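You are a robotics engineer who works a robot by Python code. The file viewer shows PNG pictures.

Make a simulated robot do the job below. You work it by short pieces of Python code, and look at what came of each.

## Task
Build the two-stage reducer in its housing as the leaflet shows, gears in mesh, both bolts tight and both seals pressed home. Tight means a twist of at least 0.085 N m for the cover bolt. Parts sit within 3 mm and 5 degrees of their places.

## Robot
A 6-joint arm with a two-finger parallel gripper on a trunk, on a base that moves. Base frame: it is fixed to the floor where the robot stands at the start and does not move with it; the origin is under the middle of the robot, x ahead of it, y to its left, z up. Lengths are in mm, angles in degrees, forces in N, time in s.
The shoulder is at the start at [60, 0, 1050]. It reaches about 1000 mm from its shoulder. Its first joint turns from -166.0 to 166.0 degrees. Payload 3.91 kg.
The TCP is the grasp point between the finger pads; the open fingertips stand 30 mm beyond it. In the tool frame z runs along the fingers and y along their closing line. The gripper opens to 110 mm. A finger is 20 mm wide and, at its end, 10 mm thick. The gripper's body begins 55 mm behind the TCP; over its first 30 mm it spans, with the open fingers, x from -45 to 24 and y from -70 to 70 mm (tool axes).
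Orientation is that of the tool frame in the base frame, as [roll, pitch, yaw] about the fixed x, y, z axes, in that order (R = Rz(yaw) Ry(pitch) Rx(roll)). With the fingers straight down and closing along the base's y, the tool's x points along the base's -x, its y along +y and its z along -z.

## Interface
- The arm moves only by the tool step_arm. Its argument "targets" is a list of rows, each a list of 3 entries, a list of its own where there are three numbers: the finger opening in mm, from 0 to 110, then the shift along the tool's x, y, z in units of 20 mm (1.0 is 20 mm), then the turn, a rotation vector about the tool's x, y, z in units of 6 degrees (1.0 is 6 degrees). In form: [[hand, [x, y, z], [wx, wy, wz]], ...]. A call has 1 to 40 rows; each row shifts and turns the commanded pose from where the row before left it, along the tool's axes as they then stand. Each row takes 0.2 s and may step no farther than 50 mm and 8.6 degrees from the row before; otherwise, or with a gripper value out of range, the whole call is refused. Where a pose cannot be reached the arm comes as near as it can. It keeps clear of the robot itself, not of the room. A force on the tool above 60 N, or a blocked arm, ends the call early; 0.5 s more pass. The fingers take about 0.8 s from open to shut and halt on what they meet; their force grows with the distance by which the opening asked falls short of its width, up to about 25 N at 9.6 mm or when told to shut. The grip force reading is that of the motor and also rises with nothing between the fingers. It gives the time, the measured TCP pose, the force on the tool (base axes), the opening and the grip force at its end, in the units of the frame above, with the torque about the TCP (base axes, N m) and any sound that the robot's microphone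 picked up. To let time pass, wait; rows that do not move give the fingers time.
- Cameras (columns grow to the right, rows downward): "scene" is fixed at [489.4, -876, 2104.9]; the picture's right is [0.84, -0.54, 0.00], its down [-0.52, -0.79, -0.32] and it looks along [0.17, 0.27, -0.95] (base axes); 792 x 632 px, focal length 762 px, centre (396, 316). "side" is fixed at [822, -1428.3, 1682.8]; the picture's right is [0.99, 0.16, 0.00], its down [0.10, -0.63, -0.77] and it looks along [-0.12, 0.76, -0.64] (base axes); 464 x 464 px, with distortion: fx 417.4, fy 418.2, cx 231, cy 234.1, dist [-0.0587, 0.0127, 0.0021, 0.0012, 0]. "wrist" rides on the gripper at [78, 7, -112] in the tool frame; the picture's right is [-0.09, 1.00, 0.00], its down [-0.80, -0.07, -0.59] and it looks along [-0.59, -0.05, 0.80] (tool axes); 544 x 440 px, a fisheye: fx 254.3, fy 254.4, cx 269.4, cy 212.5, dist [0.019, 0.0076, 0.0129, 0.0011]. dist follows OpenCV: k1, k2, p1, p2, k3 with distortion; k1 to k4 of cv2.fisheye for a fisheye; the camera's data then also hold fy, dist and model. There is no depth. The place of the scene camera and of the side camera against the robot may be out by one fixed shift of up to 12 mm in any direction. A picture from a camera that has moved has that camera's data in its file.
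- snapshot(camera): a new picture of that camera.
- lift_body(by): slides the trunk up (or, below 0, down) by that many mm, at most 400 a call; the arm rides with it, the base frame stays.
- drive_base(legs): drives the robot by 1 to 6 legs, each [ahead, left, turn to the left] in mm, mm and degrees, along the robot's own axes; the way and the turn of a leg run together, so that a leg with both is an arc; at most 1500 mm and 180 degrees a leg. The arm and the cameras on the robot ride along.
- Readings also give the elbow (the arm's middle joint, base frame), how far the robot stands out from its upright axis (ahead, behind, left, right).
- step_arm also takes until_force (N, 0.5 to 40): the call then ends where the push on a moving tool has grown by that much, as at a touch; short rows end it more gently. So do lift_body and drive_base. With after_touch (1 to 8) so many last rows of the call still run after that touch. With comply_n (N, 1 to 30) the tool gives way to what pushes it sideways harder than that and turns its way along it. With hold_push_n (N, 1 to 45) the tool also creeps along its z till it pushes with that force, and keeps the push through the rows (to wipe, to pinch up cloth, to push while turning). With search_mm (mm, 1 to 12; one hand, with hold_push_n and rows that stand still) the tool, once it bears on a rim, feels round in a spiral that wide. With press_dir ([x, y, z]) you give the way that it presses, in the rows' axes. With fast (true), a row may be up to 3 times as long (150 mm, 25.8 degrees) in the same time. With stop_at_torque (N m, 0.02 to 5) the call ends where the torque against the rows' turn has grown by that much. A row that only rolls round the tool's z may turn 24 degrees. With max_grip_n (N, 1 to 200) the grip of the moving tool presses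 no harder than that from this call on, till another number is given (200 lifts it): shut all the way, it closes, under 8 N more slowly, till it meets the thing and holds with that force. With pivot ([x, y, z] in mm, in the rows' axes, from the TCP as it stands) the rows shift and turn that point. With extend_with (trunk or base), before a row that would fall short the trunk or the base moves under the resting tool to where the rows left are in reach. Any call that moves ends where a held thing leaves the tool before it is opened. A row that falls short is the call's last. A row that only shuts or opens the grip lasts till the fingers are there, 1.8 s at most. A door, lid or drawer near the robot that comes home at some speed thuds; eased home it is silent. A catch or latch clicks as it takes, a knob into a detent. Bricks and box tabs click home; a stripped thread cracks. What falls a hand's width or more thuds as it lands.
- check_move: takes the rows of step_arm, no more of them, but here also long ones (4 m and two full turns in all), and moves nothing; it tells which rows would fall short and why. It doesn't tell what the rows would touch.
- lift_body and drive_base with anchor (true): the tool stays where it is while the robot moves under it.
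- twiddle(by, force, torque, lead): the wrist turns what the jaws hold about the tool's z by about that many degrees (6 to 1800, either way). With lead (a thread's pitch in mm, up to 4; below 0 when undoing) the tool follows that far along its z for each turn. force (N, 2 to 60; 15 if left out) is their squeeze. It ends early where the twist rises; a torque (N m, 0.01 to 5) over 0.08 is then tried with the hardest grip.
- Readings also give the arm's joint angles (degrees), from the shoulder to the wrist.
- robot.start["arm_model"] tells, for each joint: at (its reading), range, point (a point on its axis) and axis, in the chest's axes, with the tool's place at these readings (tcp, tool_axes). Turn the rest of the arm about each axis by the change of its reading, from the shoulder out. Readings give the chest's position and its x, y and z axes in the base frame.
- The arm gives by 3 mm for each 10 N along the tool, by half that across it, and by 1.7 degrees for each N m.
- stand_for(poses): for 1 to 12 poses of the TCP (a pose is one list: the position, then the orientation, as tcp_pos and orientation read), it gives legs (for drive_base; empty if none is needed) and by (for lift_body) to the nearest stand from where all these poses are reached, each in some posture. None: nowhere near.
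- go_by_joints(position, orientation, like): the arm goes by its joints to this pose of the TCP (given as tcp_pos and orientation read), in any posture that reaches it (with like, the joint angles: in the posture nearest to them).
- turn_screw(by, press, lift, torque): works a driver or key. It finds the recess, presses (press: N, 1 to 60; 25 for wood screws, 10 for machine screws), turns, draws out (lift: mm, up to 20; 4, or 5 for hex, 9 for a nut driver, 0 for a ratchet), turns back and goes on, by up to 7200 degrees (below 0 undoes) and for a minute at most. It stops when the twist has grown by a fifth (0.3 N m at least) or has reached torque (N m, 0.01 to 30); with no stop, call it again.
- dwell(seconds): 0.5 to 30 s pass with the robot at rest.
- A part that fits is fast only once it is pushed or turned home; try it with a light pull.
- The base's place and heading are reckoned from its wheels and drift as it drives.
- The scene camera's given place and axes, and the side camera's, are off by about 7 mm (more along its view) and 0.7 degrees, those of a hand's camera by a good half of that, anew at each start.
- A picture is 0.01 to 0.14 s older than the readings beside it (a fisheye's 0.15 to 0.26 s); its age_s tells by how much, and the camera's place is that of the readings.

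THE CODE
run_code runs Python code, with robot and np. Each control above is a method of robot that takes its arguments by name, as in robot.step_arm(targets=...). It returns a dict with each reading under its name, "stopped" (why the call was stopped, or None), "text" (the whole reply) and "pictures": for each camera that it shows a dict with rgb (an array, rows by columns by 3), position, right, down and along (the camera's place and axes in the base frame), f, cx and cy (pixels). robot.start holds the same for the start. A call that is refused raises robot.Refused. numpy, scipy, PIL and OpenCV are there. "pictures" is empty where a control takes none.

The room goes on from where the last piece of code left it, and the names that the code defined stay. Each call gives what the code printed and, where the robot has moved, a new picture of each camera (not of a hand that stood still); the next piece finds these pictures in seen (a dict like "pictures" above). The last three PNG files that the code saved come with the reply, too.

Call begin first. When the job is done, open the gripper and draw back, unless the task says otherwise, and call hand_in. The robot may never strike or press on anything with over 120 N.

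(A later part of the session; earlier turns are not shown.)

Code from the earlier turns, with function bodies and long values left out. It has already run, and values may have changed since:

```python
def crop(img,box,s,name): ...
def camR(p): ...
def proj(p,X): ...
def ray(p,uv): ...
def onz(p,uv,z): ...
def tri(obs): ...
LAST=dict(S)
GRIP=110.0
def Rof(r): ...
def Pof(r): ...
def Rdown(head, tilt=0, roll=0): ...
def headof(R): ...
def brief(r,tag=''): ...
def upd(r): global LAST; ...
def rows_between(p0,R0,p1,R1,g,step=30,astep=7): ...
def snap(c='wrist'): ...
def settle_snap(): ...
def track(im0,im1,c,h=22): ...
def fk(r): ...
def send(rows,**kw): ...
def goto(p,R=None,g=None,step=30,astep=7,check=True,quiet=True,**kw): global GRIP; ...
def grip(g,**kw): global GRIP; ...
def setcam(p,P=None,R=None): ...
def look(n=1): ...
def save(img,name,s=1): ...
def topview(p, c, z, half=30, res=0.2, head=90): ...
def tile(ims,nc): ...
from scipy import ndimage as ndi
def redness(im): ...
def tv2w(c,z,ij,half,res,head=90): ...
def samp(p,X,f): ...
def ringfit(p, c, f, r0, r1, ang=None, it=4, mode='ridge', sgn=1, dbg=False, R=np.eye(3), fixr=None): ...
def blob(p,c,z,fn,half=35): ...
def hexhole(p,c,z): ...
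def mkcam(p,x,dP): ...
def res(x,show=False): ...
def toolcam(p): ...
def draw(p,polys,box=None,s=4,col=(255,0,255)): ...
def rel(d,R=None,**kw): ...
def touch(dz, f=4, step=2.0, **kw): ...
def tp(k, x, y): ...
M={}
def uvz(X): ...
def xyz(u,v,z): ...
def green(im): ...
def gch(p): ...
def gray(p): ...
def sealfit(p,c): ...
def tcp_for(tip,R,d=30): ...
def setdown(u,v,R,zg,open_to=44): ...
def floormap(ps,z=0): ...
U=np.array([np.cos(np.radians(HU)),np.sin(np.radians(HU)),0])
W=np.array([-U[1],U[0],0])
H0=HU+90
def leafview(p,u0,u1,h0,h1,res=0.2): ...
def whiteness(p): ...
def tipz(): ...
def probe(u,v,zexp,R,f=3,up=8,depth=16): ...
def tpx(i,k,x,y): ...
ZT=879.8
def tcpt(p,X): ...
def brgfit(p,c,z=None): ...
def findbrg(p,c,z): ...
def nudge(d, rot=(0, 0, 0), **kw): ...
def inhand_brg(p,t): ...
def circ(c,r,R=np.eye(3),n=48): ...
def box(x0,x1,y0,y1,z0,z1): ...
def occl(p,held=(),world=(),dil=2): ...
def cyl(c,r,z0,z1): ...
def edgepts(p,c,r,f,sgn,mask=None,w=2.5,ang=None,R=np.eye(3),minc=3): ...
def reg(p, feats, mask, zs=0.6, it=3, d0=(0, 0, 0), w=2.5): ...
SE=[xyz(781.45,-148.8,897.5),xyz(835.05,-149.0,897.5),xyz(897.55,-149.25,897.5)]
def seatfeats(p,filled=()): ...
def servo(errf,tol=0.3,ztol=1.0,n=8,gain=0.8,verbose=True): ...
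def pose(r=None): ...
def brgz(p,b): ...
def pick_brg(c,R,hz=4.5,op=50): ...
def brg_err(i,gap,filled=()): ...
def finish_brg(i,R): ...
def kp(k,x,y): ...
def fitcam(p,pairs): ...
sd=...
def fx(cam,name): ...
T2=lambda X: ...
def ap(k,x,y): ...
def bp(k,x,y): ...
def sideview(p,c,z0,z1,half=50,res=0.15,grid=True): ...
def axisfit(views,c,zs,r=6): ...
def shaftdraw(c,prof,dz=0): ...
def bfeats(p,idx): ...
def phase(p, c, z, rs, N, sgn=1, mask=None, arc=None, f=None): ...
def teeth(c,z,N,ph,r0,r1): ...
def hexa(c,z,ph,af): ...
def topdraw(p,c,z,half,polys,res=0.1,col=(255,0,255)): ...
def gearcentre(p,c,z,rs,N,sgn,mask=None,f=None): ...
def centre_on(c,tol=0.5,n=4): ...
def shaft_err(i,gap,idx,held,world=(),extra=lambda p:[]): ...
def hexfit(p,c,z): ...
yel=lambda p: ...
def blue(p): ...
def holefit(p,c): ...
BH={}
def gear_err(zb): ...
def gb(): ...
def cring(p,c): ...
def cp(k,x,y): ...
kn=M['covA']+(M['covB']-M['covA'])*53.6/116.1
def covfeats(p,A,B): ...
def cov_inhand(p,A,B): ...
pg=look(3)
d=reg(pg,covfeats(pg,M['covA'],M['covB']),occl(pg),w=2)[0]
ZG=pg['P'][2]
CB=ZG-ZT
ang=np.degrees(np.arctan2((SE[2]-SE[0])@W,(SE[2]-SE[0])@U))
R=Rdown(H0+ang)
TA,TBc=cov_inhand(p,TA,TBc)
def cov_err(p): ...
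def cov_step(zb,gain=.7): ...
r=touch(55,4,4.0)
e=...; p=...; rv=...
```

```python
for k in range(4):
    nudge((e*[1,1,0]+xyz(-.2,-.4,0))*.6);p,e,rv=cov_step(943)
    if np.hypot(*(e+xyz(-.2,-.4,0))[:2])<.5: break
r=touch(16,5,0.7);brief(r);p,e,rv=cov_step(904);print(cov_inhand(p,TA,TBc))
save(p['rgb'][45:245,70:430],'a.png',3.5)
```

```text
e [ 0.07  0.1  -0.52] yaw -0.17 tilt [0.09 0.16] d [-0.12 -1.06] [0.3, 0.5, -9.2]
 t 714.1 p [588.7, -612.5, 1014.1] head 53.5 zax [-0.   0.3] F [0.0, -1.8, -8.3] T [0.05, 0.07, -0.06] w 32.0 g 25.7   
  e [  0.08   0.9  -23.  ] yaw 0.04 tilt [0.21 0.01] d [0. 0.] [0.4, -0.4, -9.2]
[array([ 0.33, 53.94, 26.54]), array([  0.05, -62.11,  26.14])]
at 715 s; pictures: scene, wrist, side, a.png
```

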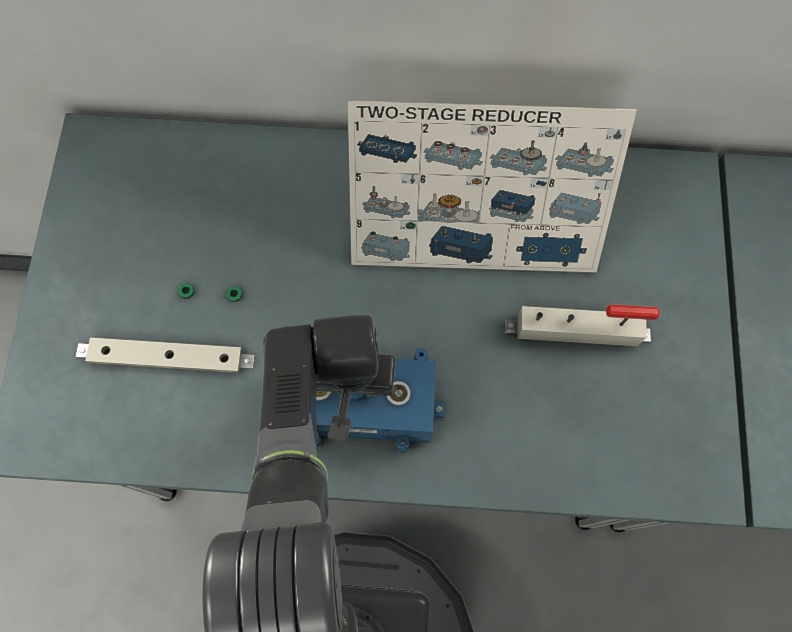

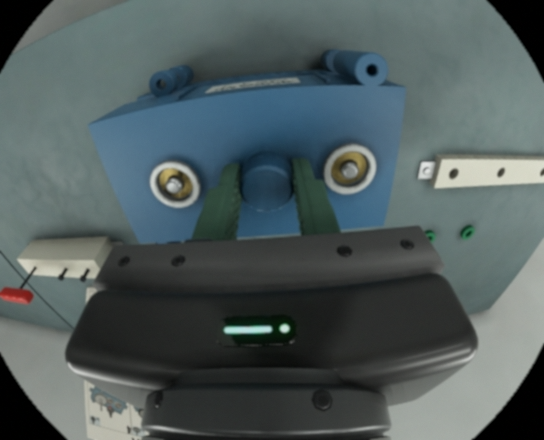

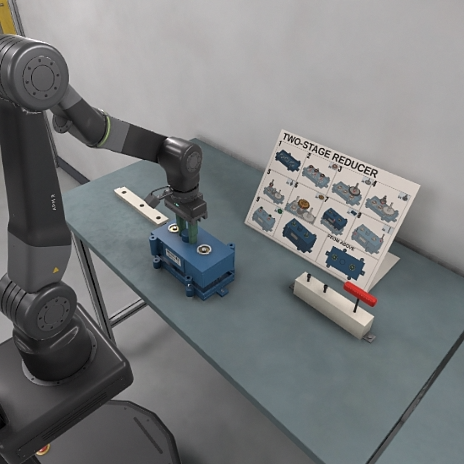

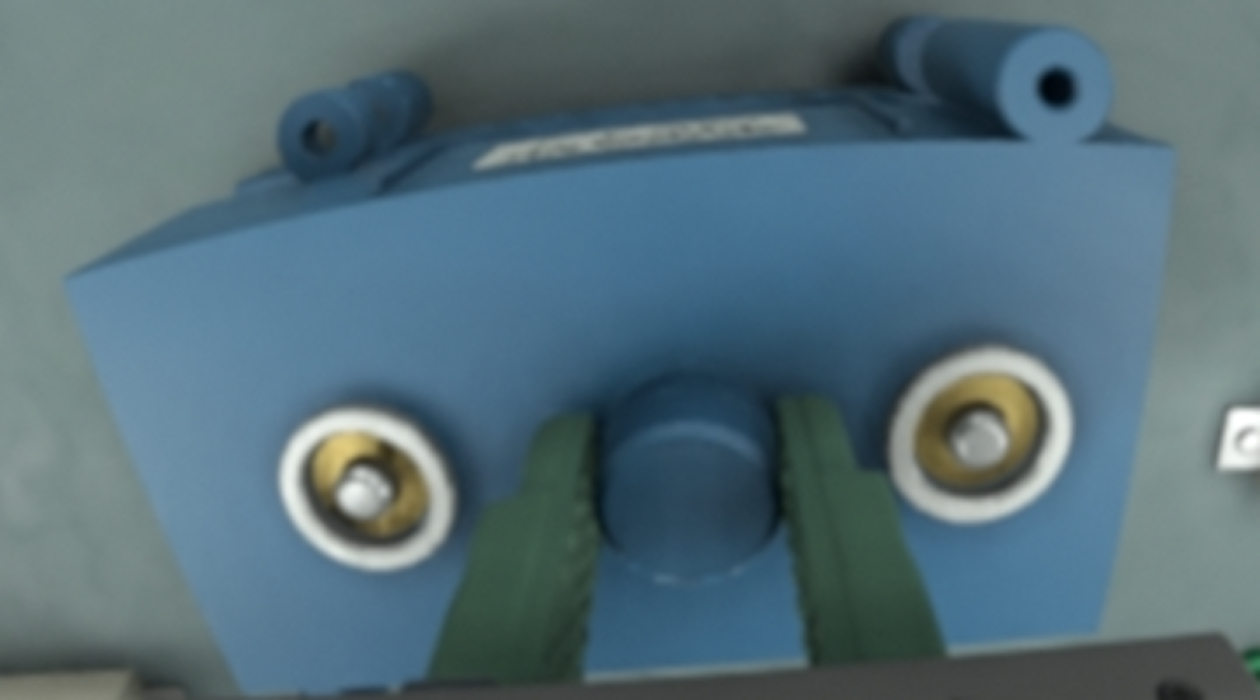

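```python
r=touch(27,10,0.7);brief(r);p,e,rv=cov_step(904);print(cov_inhand(p,TA,TBc))
save(p['rgb'][45:245,70:430],'a.png',3.5)
```

```text
t 723.2 p [588.2, -612.0, 990.5] head 53.5 zax [0.1 0.1] F [1.2, -0.3, -5.5] T [0.07, -0.08, -0.09] w 32.0 g 24.8 STOP: stopped in row 39: the force on the tool changed by as much as was asked; the commanded pose now lies on the row's line, as far along as the tool got 
  e [0.35 0.17 0.26] yaw 0.03 tilt [0.09 0.16] d [0. 0.] [-0.2, -0.4, -7.8]
[array([ 0.25, 53.84, 26.54]), array([  0.35, -61.98,  26.14])]
at 724 s; pictures: scene, wrist, side, a.png
```

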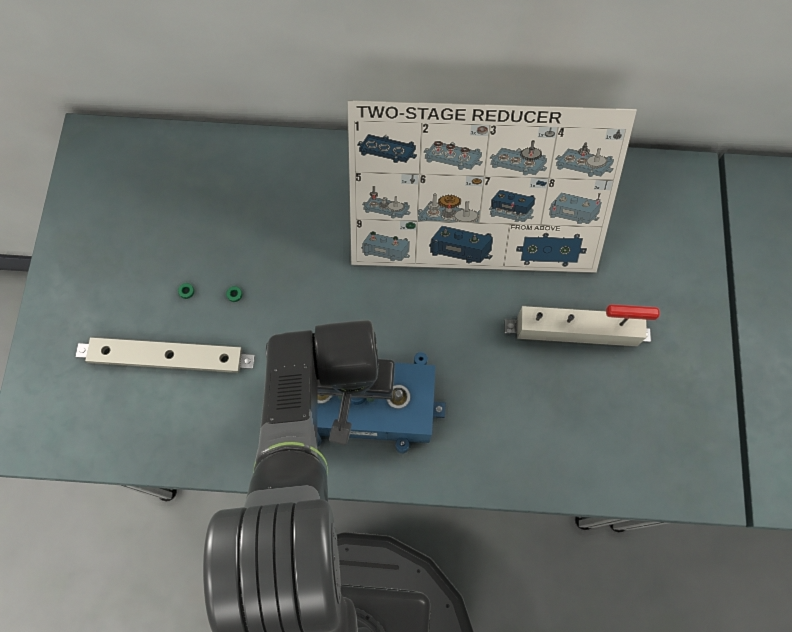

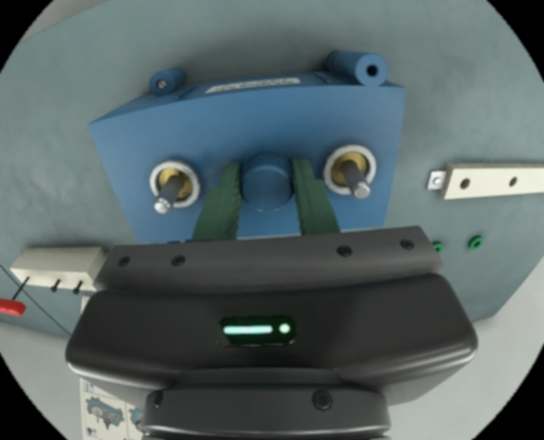

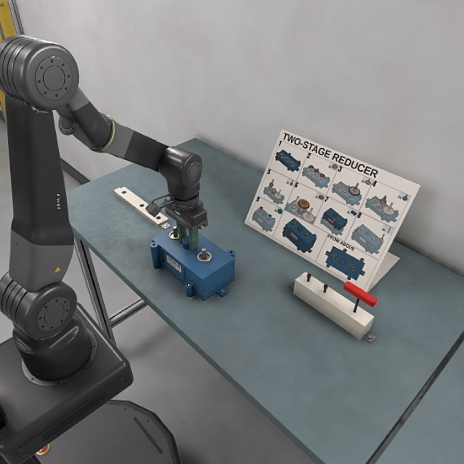

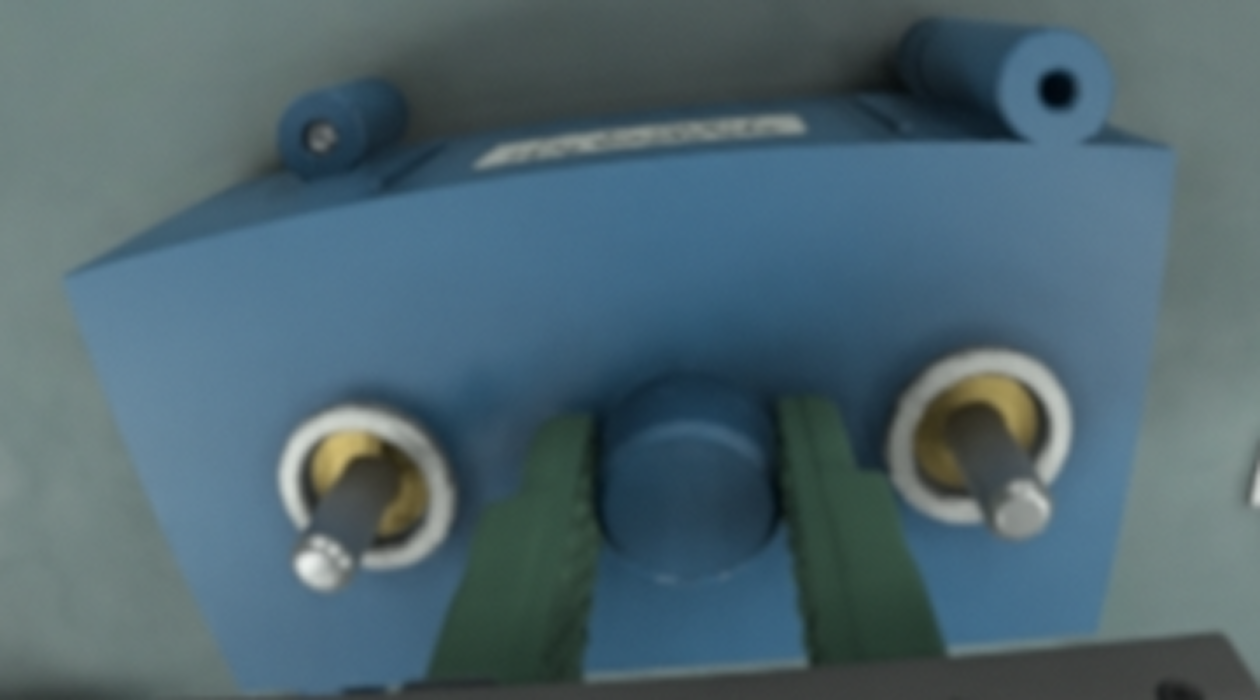

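```python
r=upd(robot.step_arm(targets=[[0,[0,0,0],[0,0,0]]]*15,hold_push_n=18));brief(r);print(cov_err(look())[2])
nudge([0,0,2.0]);grip(43);rel([0,0,55],step=8)
AV=[]
for u,v,z,h in ((835,-120,1045,H0),(790,-180,1035,H0),(770,-211,1030,H0-90),(770,-211,1030,H0+80),(928,-60,1035,H0),(928,-87,1030,H0+90),(940,-87,1030,H0-90)):
    if abs(h-headof(pose()[1]))>100: goto(xyz(u,v,z),Rdown(H0))
    goto(xyz(u,v,z),Rdown(h),g=60);AV.append(look(2))
CT={}
for n in('boltFL','boltBR'):
    ob=[];c0=BH[n]*[1,1,0]+[0,0,957.5]
    for q in AV:
        uv=proj(q,c0)[0].astype(int)
        if not(12<uv[1]<400 and 20<uv[0]<520) or occl(q,dil=8)[uv[1],uv[0]]: continue
        h=holefit(q,c0)
        if h[2]<.15: ob.append((q,proj(q,h[0])[0]));print(uvz(h[0]),h[1:])
    t=tri(ob);CT[n]=t[0];print(n,uvz(t[0]),len(ob),np.std(t[1]),uvz(BH[n]))
BV=[]
for u,v,z,h in ((1114,0,1010,H0),(1135,0,1010,H0-90),(1160,-70,985,H0-90),(1135,45,1030,H0)):
    goto(xyz(u,v,1040),Rdown(h),g=24);goto(xyz(u,v,z),Rdown(h));BV.append(look(3));goto(xyz(u,v,1040),Rdown(h))
q=BV[2];save(np.hstack([sideview(q,M['bolt1'],915,965,15,.06),sideview(q,M['bolt2'],915,965,15,.06),topview(BV[3],M['bolt1'],945.5,25,.06,H0)[:833].repeat(1,0)[:833]] if 0 else [sideview(q,M['bolt1'],915,965,15,.06),sideview(q,M['bolt2'],915,965,15,.06)]),'a.png')
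save(tile([topview(q,M[n],946,10,.05,H0) for n in('bolt1','bolt2') for q in BV],4),'b.png')
```

```text
t 726.9 p [588.1, -612.0, 990.5] head 53.7 zax [0.3 0.3] F [2.6, -1.8, 10.7] T [-0.03, 0.06, -0.07] w 32.0 g 24.5   
903.6355318806827
[ 768.09 -211.06  957.5 ] (np.float64(3.1787644055781095), 0.029509879410331008)
[ 768.67 -211.24  957.5 ] (np.float64(3.14747551251148), 0.06701389937171465)
[ 769.46 -211.35  957.5 ] (np.float64(2.9932215414801258), 0.03877175256926413)
[ 769.03 -212.12  957.5 ] (np.float64(3.142622117130323), 0.06729967025175476)
boltFL [ 768.85 -211.47  958.23] 4 0.4555216789572149 [ 769.36 -211.03  904.13]
[929.33 -86.11 957.5 ] (np.float64(3.0609207255838013), 0.039617753046516935)
[929.23 -86.07 957.5 ] (np.float64(3.023889214784741), 0.07811800250499035)
[929.56 -85.99 957.5 ] (np.float64(3.089836102486301), 0.06025817233524844)
boltBR [929.38 -86.08 957.8 ] 3 0.07453559924999299 [928.81 -86.76 903.83]
at 777 s; pictures: scene, wrist, side, a.png, b.png
```

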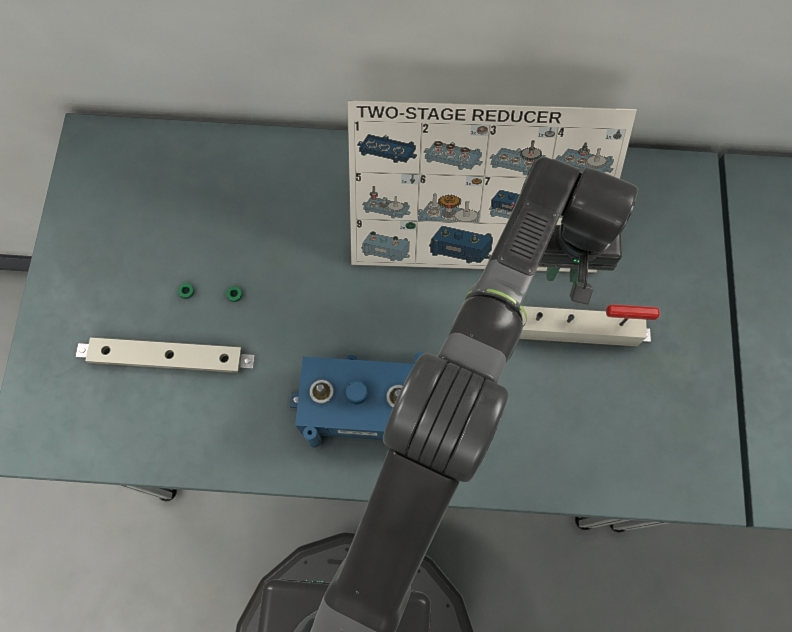

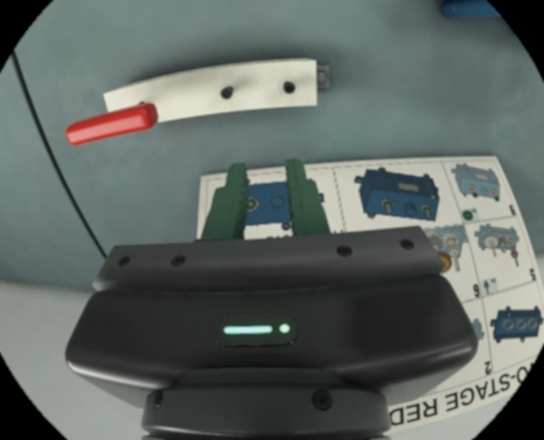

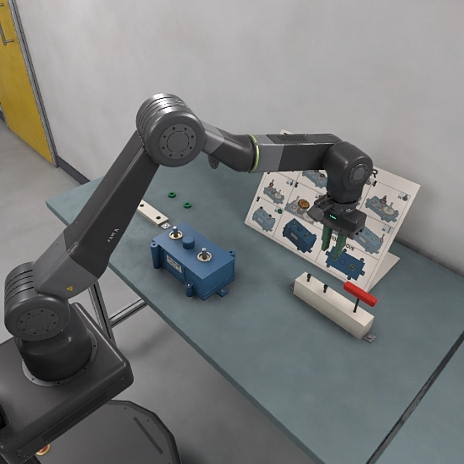

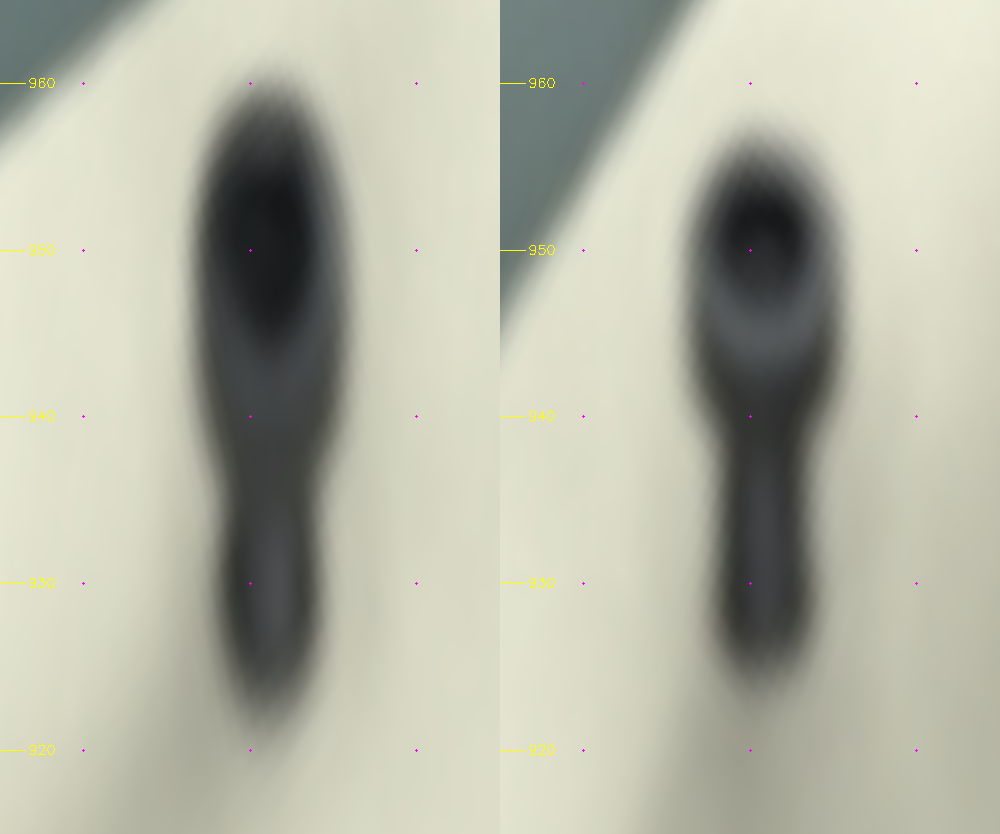

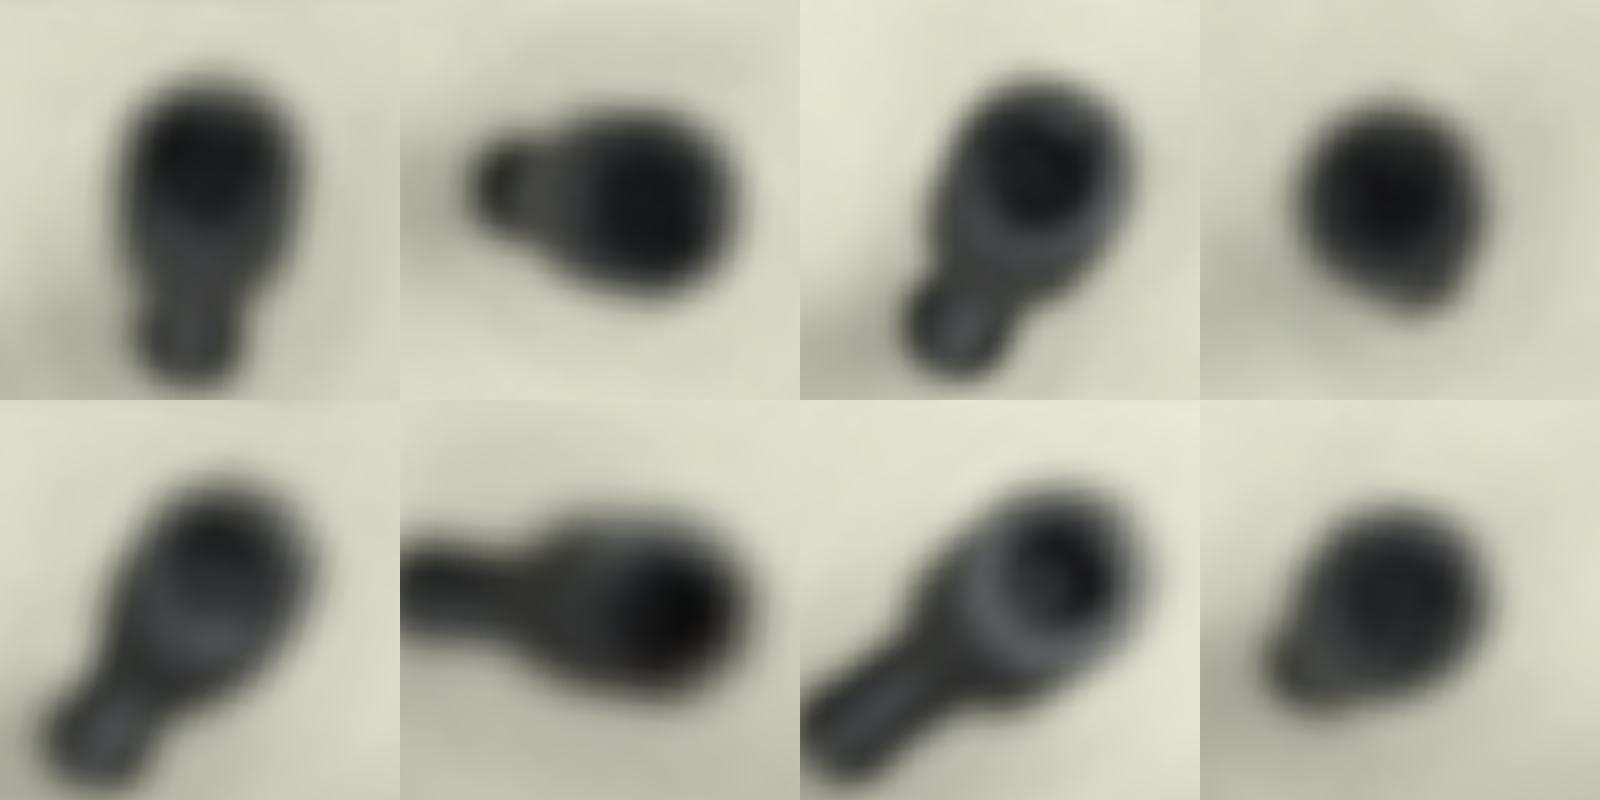

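```python
def headfit(p,c,r=4.8):
    d=np.array(c)-p['position'];a0=np.degrees(np.arctan2(d[1],d[0]))
    return ringfit(p,c,gray(p),r-2,r+2.2,ang=np.arange(a0-95,a0+96,4),mode='edge',sgn=1)
for n in('bolt1','bolt2'):
    c=M[n]*[1,1,0]+[0,0,949.5]
    for it in range(2):
        hs=[headfit(q,c) for q in BV];t=tri([(q,proj(q,h[0])[0]) for q,h in zip(BV,hs)]);c=t[0]
    print(n,uvz(c),np.std(t[1]),[round(h[1],2) for h in hs]);M[n+'h']=c
c=M['bolt1h'];R=Rdown(H0)
goto([c[0],c[1],1000],R,g=28);goto([c[0],c[1],973],R,step=5,until_force=4);brief(LAST)
for k in range(5):
    p=look(2);h=headfit(p,c);e=h[0]-p['P'];e[2]=972.5-p['P'][2];print(uvz(e),h[1:])
    if np.abs(e[:2]).max()<.45 and abs(e[2])<1 or k==4: break
    nudge(e*.6)
save(draw(p,[circ(h[0],4.8),circ(h[0]*[1,1,0]+[0,0,928.5],2.8)],(225,130,310,215),9),'a.png')
```

```text
bolt1 [1114.67    0.21  950.89] 0.49434299833212975 [np.float64(4.35), np.float64(4.37), np.float64(4.46), np.float64(4.4)]
bolt2 [1163.89   -0.09  951.36] 0.4357106264483344 [np.float64(4.3), np.float64(4.26), np.float64(3.93), np.float64(4.4)]
 t 780.0 p [903.6, -654.8, 972.9] head 54.3 zax [-0.3 -0.2] F [0.0, 0.3, -0.1] T [0.02, -0.02, -0.02] w 28.0 g 0.0   
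[-0.93 -0.29 -1.27] (np.float64(4.475996006362021), 0.038031926460293075)
[ 0.14 -0.21 -0.28] (np.float64(4.4571182669382505), 0.05109574988443821)
at 781 s; pictures: scene, wrist, side, a.png
```

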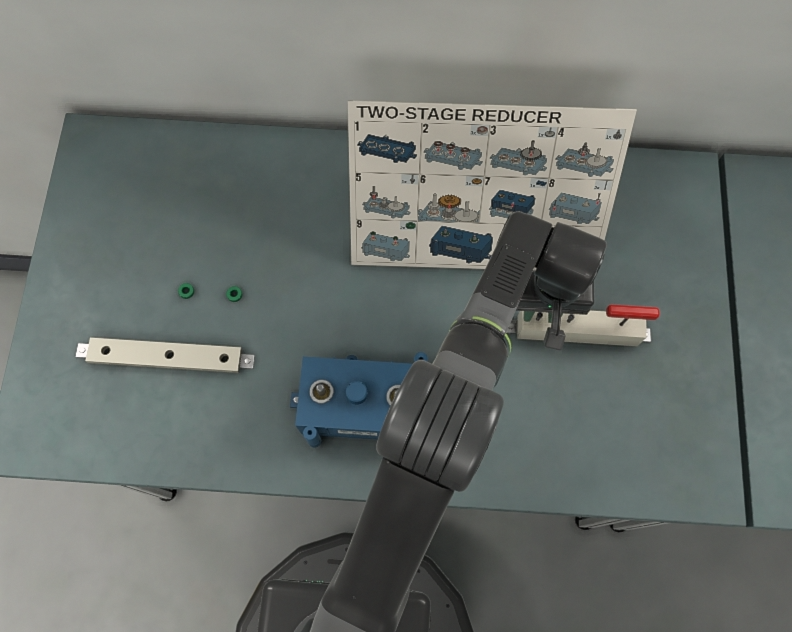

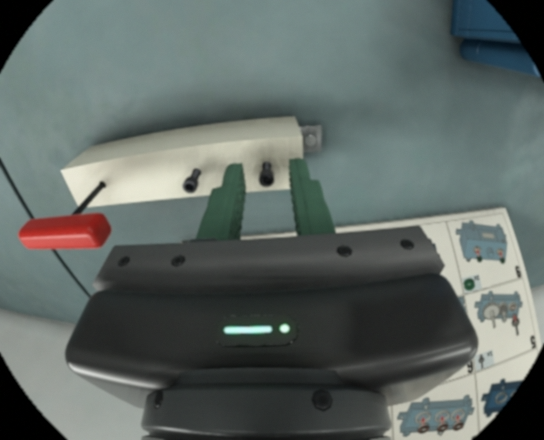

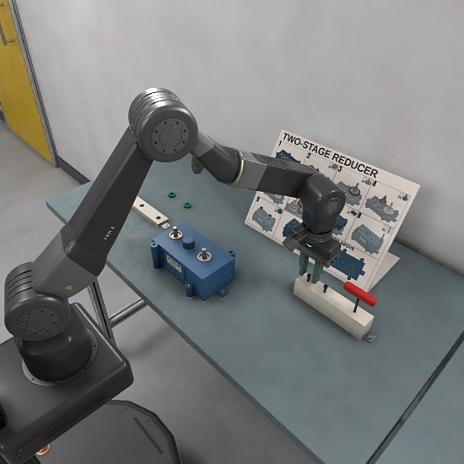

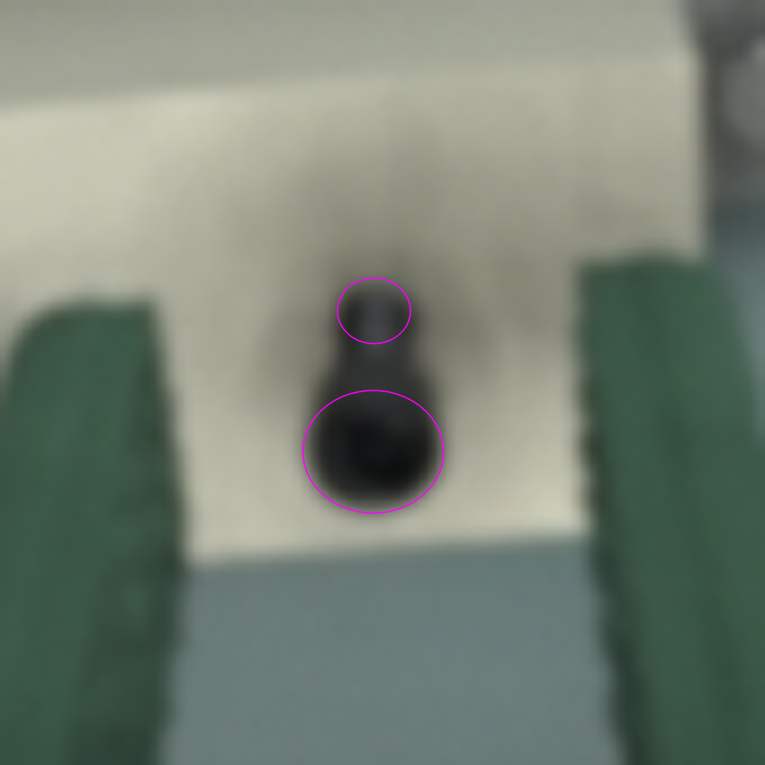

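```python
TH=tcpt(p,h[0]);r=grip(0,max_grip_n=200);brief(r)
pg=look(2);ZG=pg['P'][2];print(TH,ZG)
r=send([[GRIP,[0,0,-.15],[0,0,0]]]*22,until_force=6);brief(r)
p=look(3)
q=fx(sd,'side');cc=proj(q,p['P']+[0,0,-50])[0].astype(int)
T2=lambda X:p['P']+np.array(X,float)@p['R'].T
save(np.hstack([draw(toolcam(p),[circ(TH,4.8),circ(TH+[0,0,66],2.6)],(230,100,305,200),8),draw(q,[T2([TH+[0,0,z]]) for z in(0,50,60,70)],(cc[0]-25,cc[1]-25,cc[0]+25,cc[1]+25),16)]),'a.png')
```

```text
t 782.2 p [902.1, -654.7, 972.4] head 54.2 zax [-0.3 -0. ] F [0.5, 0.8, 0.2] T [0.02, 0.04, 0.0] w 8.5 g 24.8   
[ 0.15 -0.17 21.89] 972.7133605560962
 t 787.5 p [902.2, -654.0, 1038.2] head 54.2 zax [-0.3 -0.1] F [0.1, 0.6, 0.0] T [-0.01, 0.0, 0.01] w 8.5 g 25.1
at 788 s; pictures: scene, wrist, side, a.png
```

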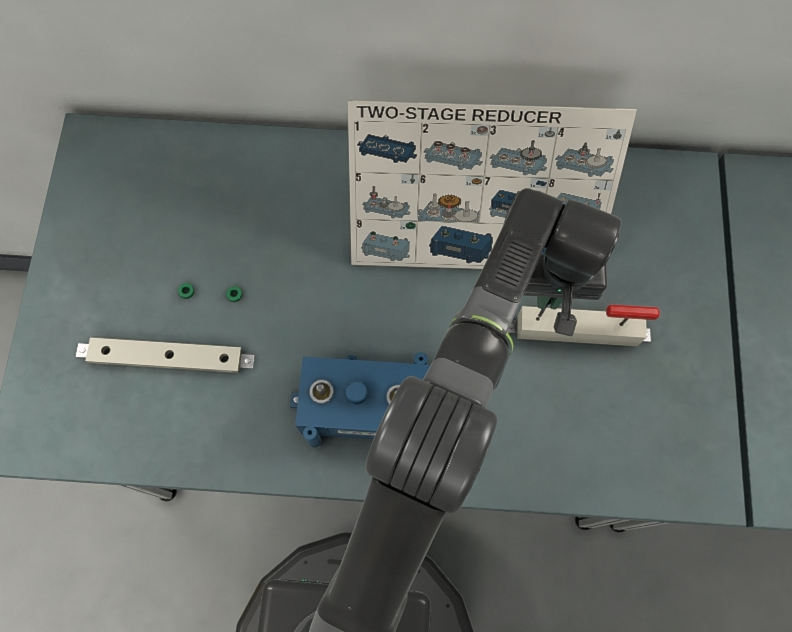

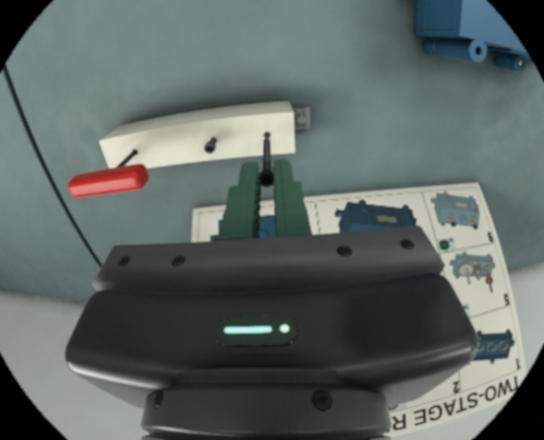

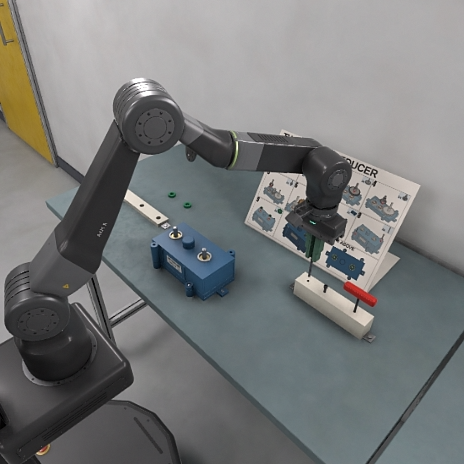

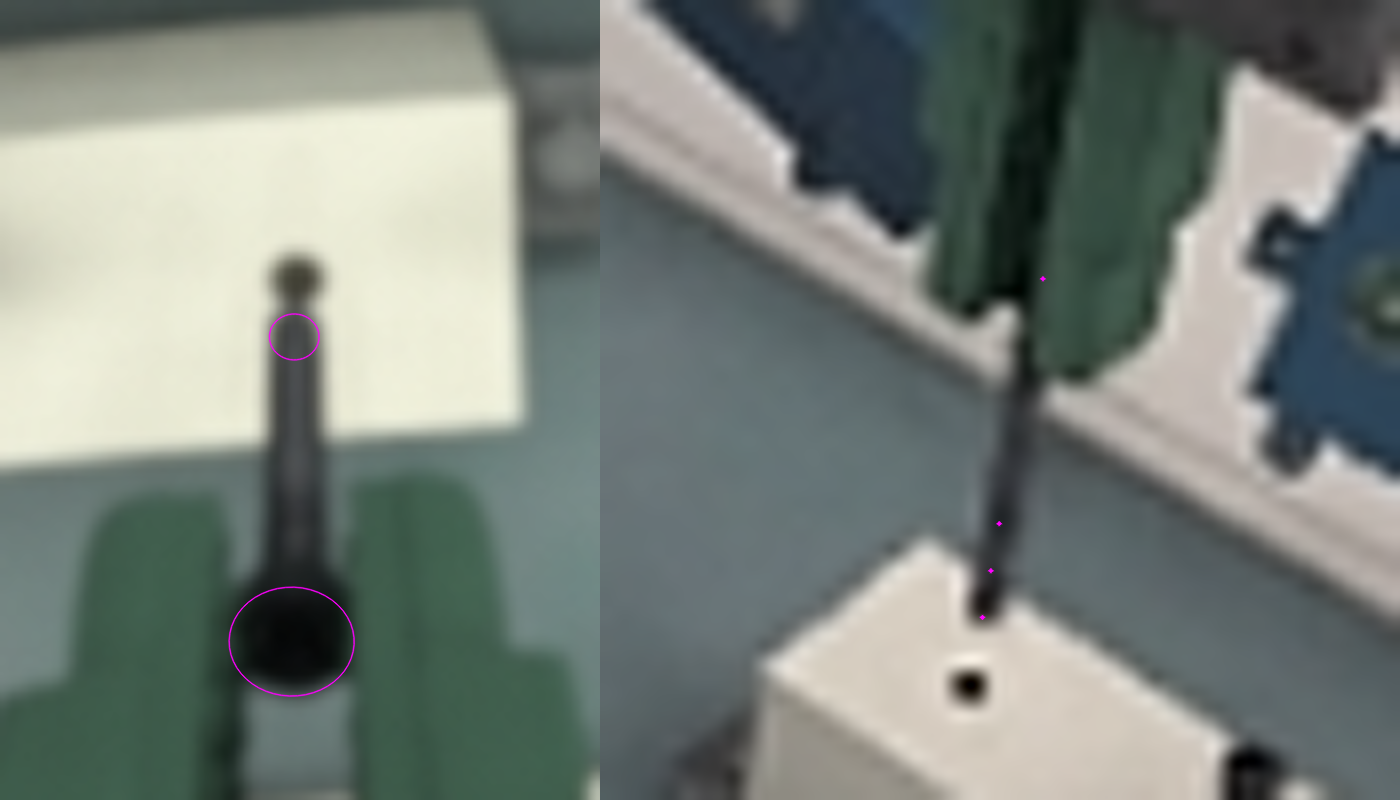

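```python
def tip_meas(p,x,z0,z1,y0=0.):
    tc=toolcam(p);f=gray(p);ys=np.arange(-7,7,.1);out=[]
    for z in np.linspace(z0,z1,6):
        v=samp(tc,np.stack([0*ys+x,ys+y0,0*ys+z],1),f);bg=np.interp(ys,[ys[3],ys[-4]],[v[:7].mean(),v[-7:].mean()]);w=np.clip((bg-v)-.3*(bg-v).max(),0,None);out.append((z,y0+(w*ys).sum()/w.sum()))
    out=np.array(out);k=np.polyfit(out[:,0],out[:,1],1)
    zs=np.arange(z1-5,z1+40,.2);v=samp(tc,np.stack([0*zs+x,np.polyval(k,zs),zs],1),f);g=ndi.gaussian_filter1d(v,8,order=1);j=g.argmax()
    return k,zs[j]
goto(xyz(1030,-60,1085),Rdown(H0));goto(xyz(1030,-130,1010),Rdown(H0))
p=look(4);k,zend=tip_meas(p,TH[0],50,82);print(k,np.polyval(k,[22,91]),zend)
im=draw(toolcam(p),[circ([TH[0],np.polyval(k,91),91.4],2.4)],(245,120,290,190),12)
goto(xyz(1030,-130,ZT+91.4+8),step=10);r=touch(16,2.0,0.8);brief(r);LBOLT=pose()[0][2]-ZT;print('tip z in tool',LBOLT)
rel([0,0,25],step=8);p=look(4);k,zend=tip_meas(p,TH[0],50,82);print(k,np.polyval(k,[22,91]),zend)
save(np.hstack([im,draw(toolcam(p),[circ([TH[0],np.polyval(k,91),LBOLT],2.4)],(245,120,290,190),12)]),'a.png')
```

```text
[ 0.   -0.21] [-0.18 -0.08] 96.40000000000028
 t 794.6 p [757.1, -711.4, 972.6] head 53.7 zax [-0.1  0.1] F [1.0, 0.0, 1.4] T [0.0, -0.02, -0.02] w 8.5 g 25.3 STOP: stopped in row 9: the force on the tool changed by as much as was asked; the commanded pose now lies on the row's line, as far along as the tool got 
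tip z in tool 93.10575985527669
[ 0.   -0.23] [-0.19 -0.08] 96.40000000000028
at 796 s; pictures: scene, wrist, side, a.png
```

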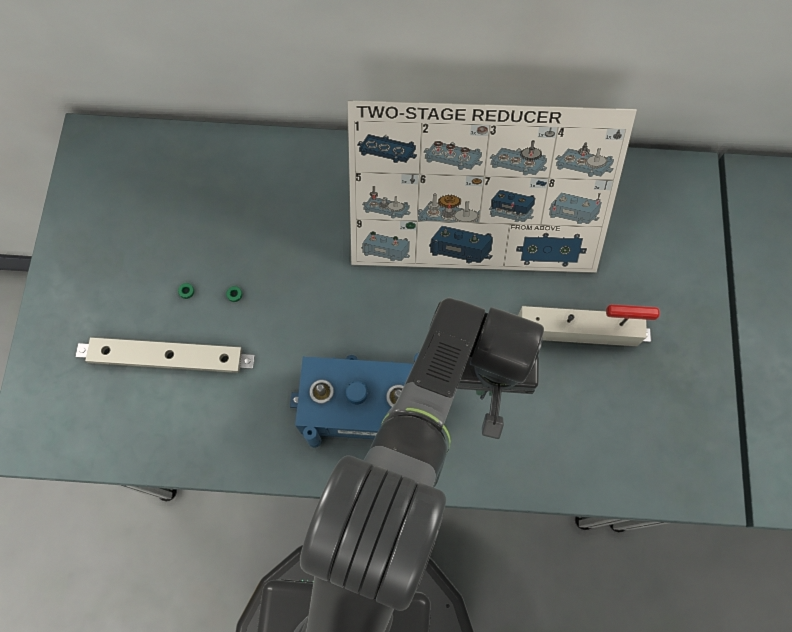

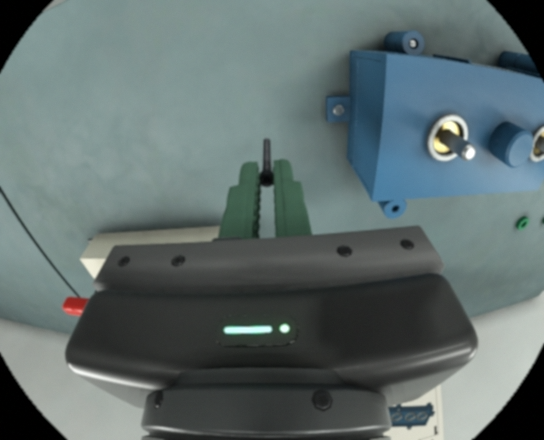

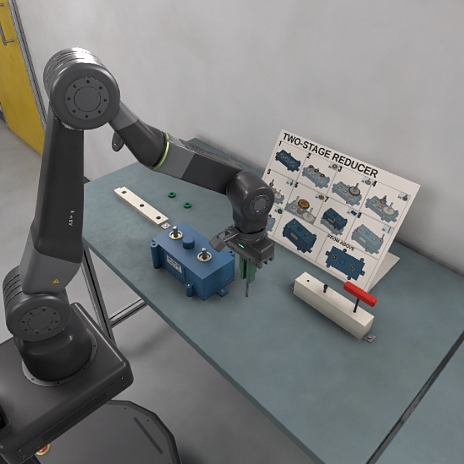

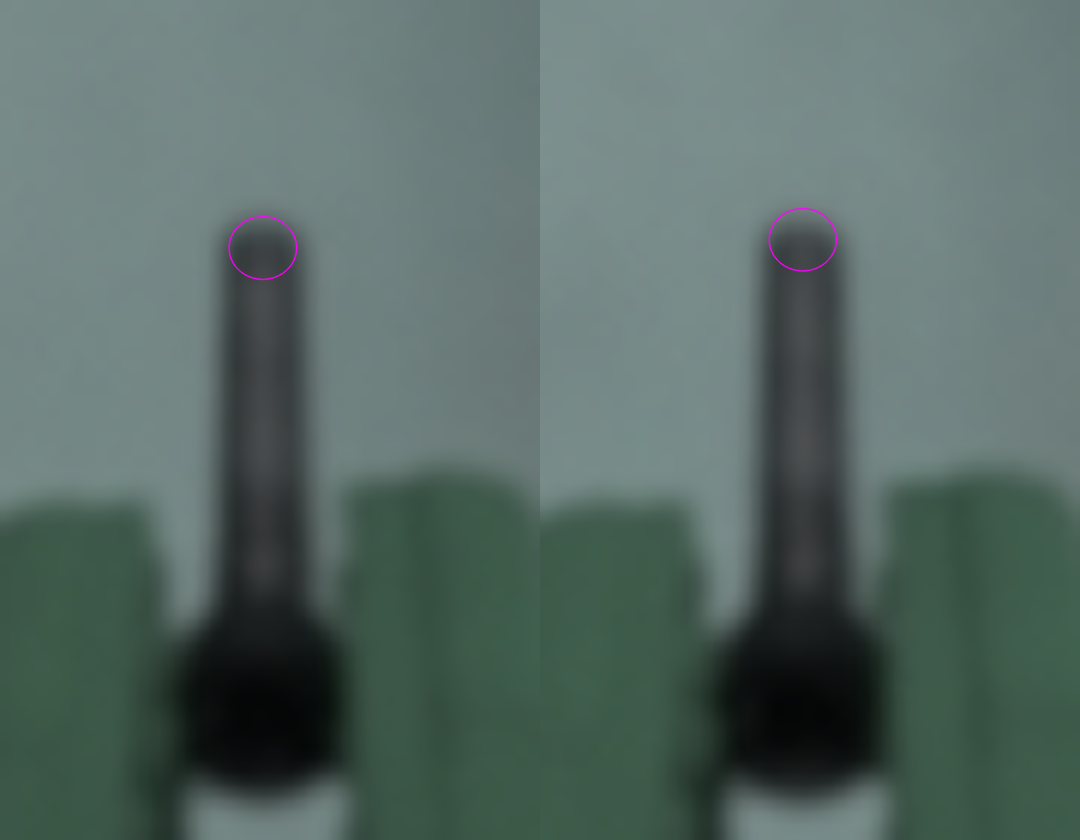

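```python
TIP=np.array([-0.3,-0.1,92.5])
for n in CT: CT[n][2]=958.0
def bolt_in(n,R):
    c=CT[n];goto(pose()[0]*[1,1,0]+[0,0,1110]);goto([c[0],c[1],1110],R,step=25);goto([c[0],c[1],958+TIP[2]+19],R,step=10)
    p=look(3);h=holefit(p,c);print('hole',uvz(h[0]-c),h[1:]);d=(h[0]-c)*.6 if h[2]<.12 else 0
    ef=lambda p:c+d+[0,0,2.5]-(p['P']+p['R']@TIP)
    p,e=servo(ef,tol=0.35,gain=0.6,n=9)
    im=draw(p,[circ(c+d,3.2)],(235,110,300,190),8)
    r=touch(12,2.5,0.7);brief(r);print('tip',(pose()[0]+pose()[1]@TIP)[2]);return r,im
r,im=bolt_in('boltFL',Rdown(H0))
p=look(2);save(np.hstack([im,draw(p,[],(235,110,300,190),8)]),'a.png')
```

```text
hole [ 0.26 -0.38  0.  ] (np.float64(2.953487153987788), 0.06228132966819855)
  err [ -1.44   2.27 -15.85]
  err [-0.25  0.63 -6.75]
  err [-0.03  0.5  -2.26]
  err [ 0.23  0.67 -1.34]
  err [ 0.86  0.43 -0.82]
  err [-0.29  0.25  0.74]
  err [-0.29  0.25  0.74]
  err [ 0.06 -1.06 -0.82]
  err [0.54 0.36 0.32]
 t 815.5 p [496.1, -622.8, 1040.2] head 54.1 zax [ 0.2 -0.1] F [0.5, 0.5, -0.5] T [0.0, 0.01, 0.02] w 8.5 g 24.4   
tip 948.3821761558781
at 816 s; pictures: scene, wrist, side, a.png
```

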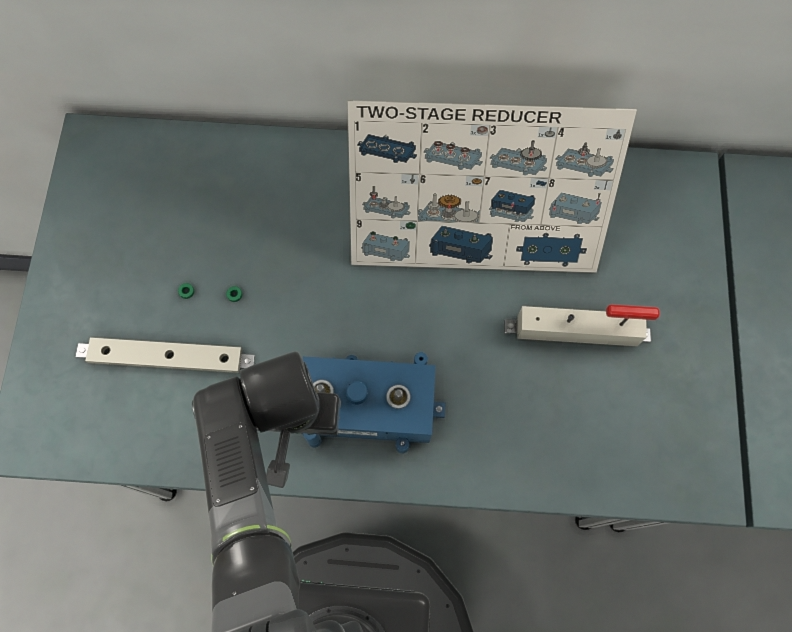

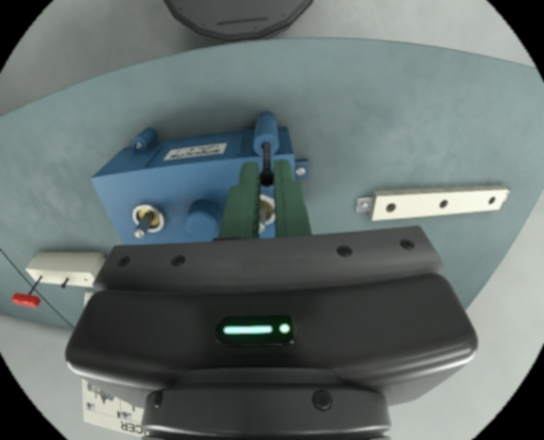

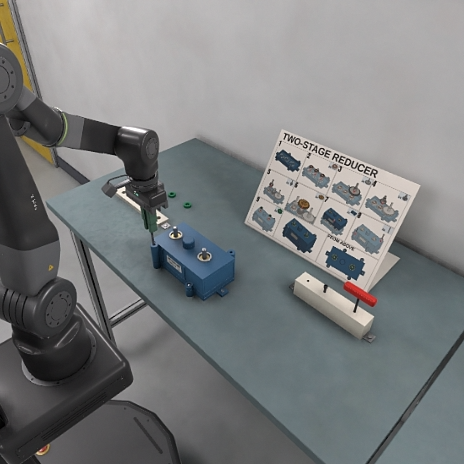

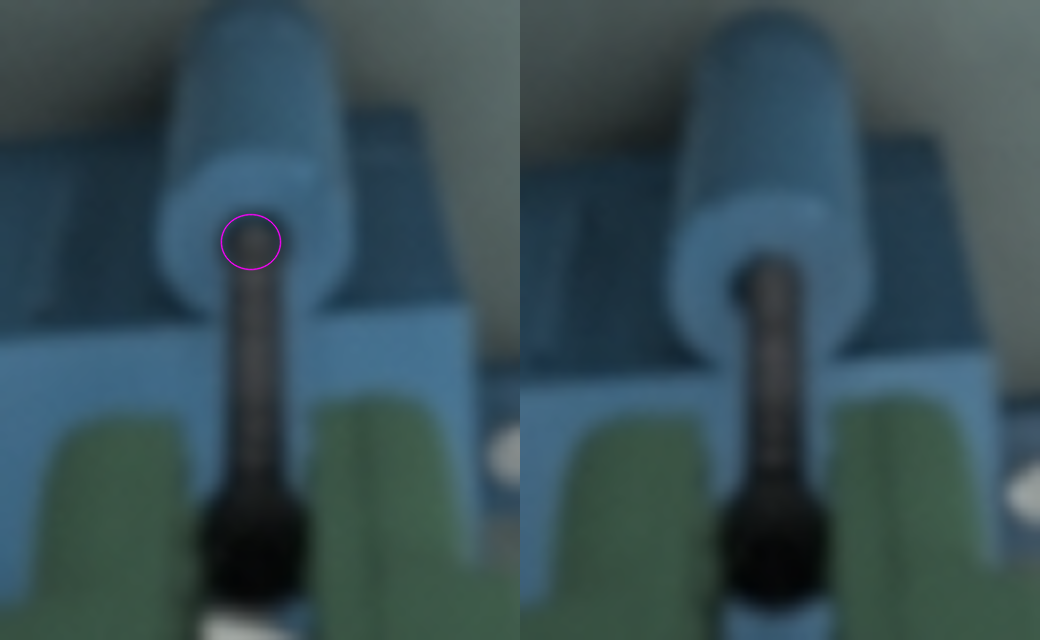

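```python
def bolt_down(n):
    c=(CT[n]+BH[n])/2;P,R=pose();e=(c-(P+R@TIP))*[1,1,0];print(uvz(e));nudge(e*.7)
    r=touch(36,3,2.0);brief(r);P,R=pose();print('tip',uvz(P+R@TIP),uvz(BH[n]))
    if not r['stopped']:
        z=(P+R@TIP)[2];r=touch(z-897.5,3,0.7);brief(r);P,R=pose();print('tip',uvz(P+R@TIP),'fingertips',tipz())
bolt_down('boltFL')
p=look(2);save(draw(p,[],(225,110,310,200),8),'a.png')
```

```text
[ 1.32  1.09 -0.  ]
 t 820.4 p [497.7, -623.7, 1003.3] head 54.1 zax [ 0.2 -0.1] F [-0.8, -0.4, 0.3] T [0.0, 0.03, 0.0] w 8.5 g 25.1   
tip [ 769.53 -211.38  911.33] [ 769.36 -211.03  904.13]
 t 825.1 p [498.1, -623.9, 993.0] head 54.1 zax [ 0.2 -0.3] F [1.8, -2.4, 0.8] T [-0.04, -0.04, 0.0] w 8.5 g 25.0 STOP: stopped in row 20: the force on the tool changed by as much as was asked; the commanded pose now lies on the row's line, as far along as the tool got 
tip [ 769.59 -211.14  899.64] fingertips 962.1366889746945
at 826 s; pictures: scene, wrist, side, a.png
```

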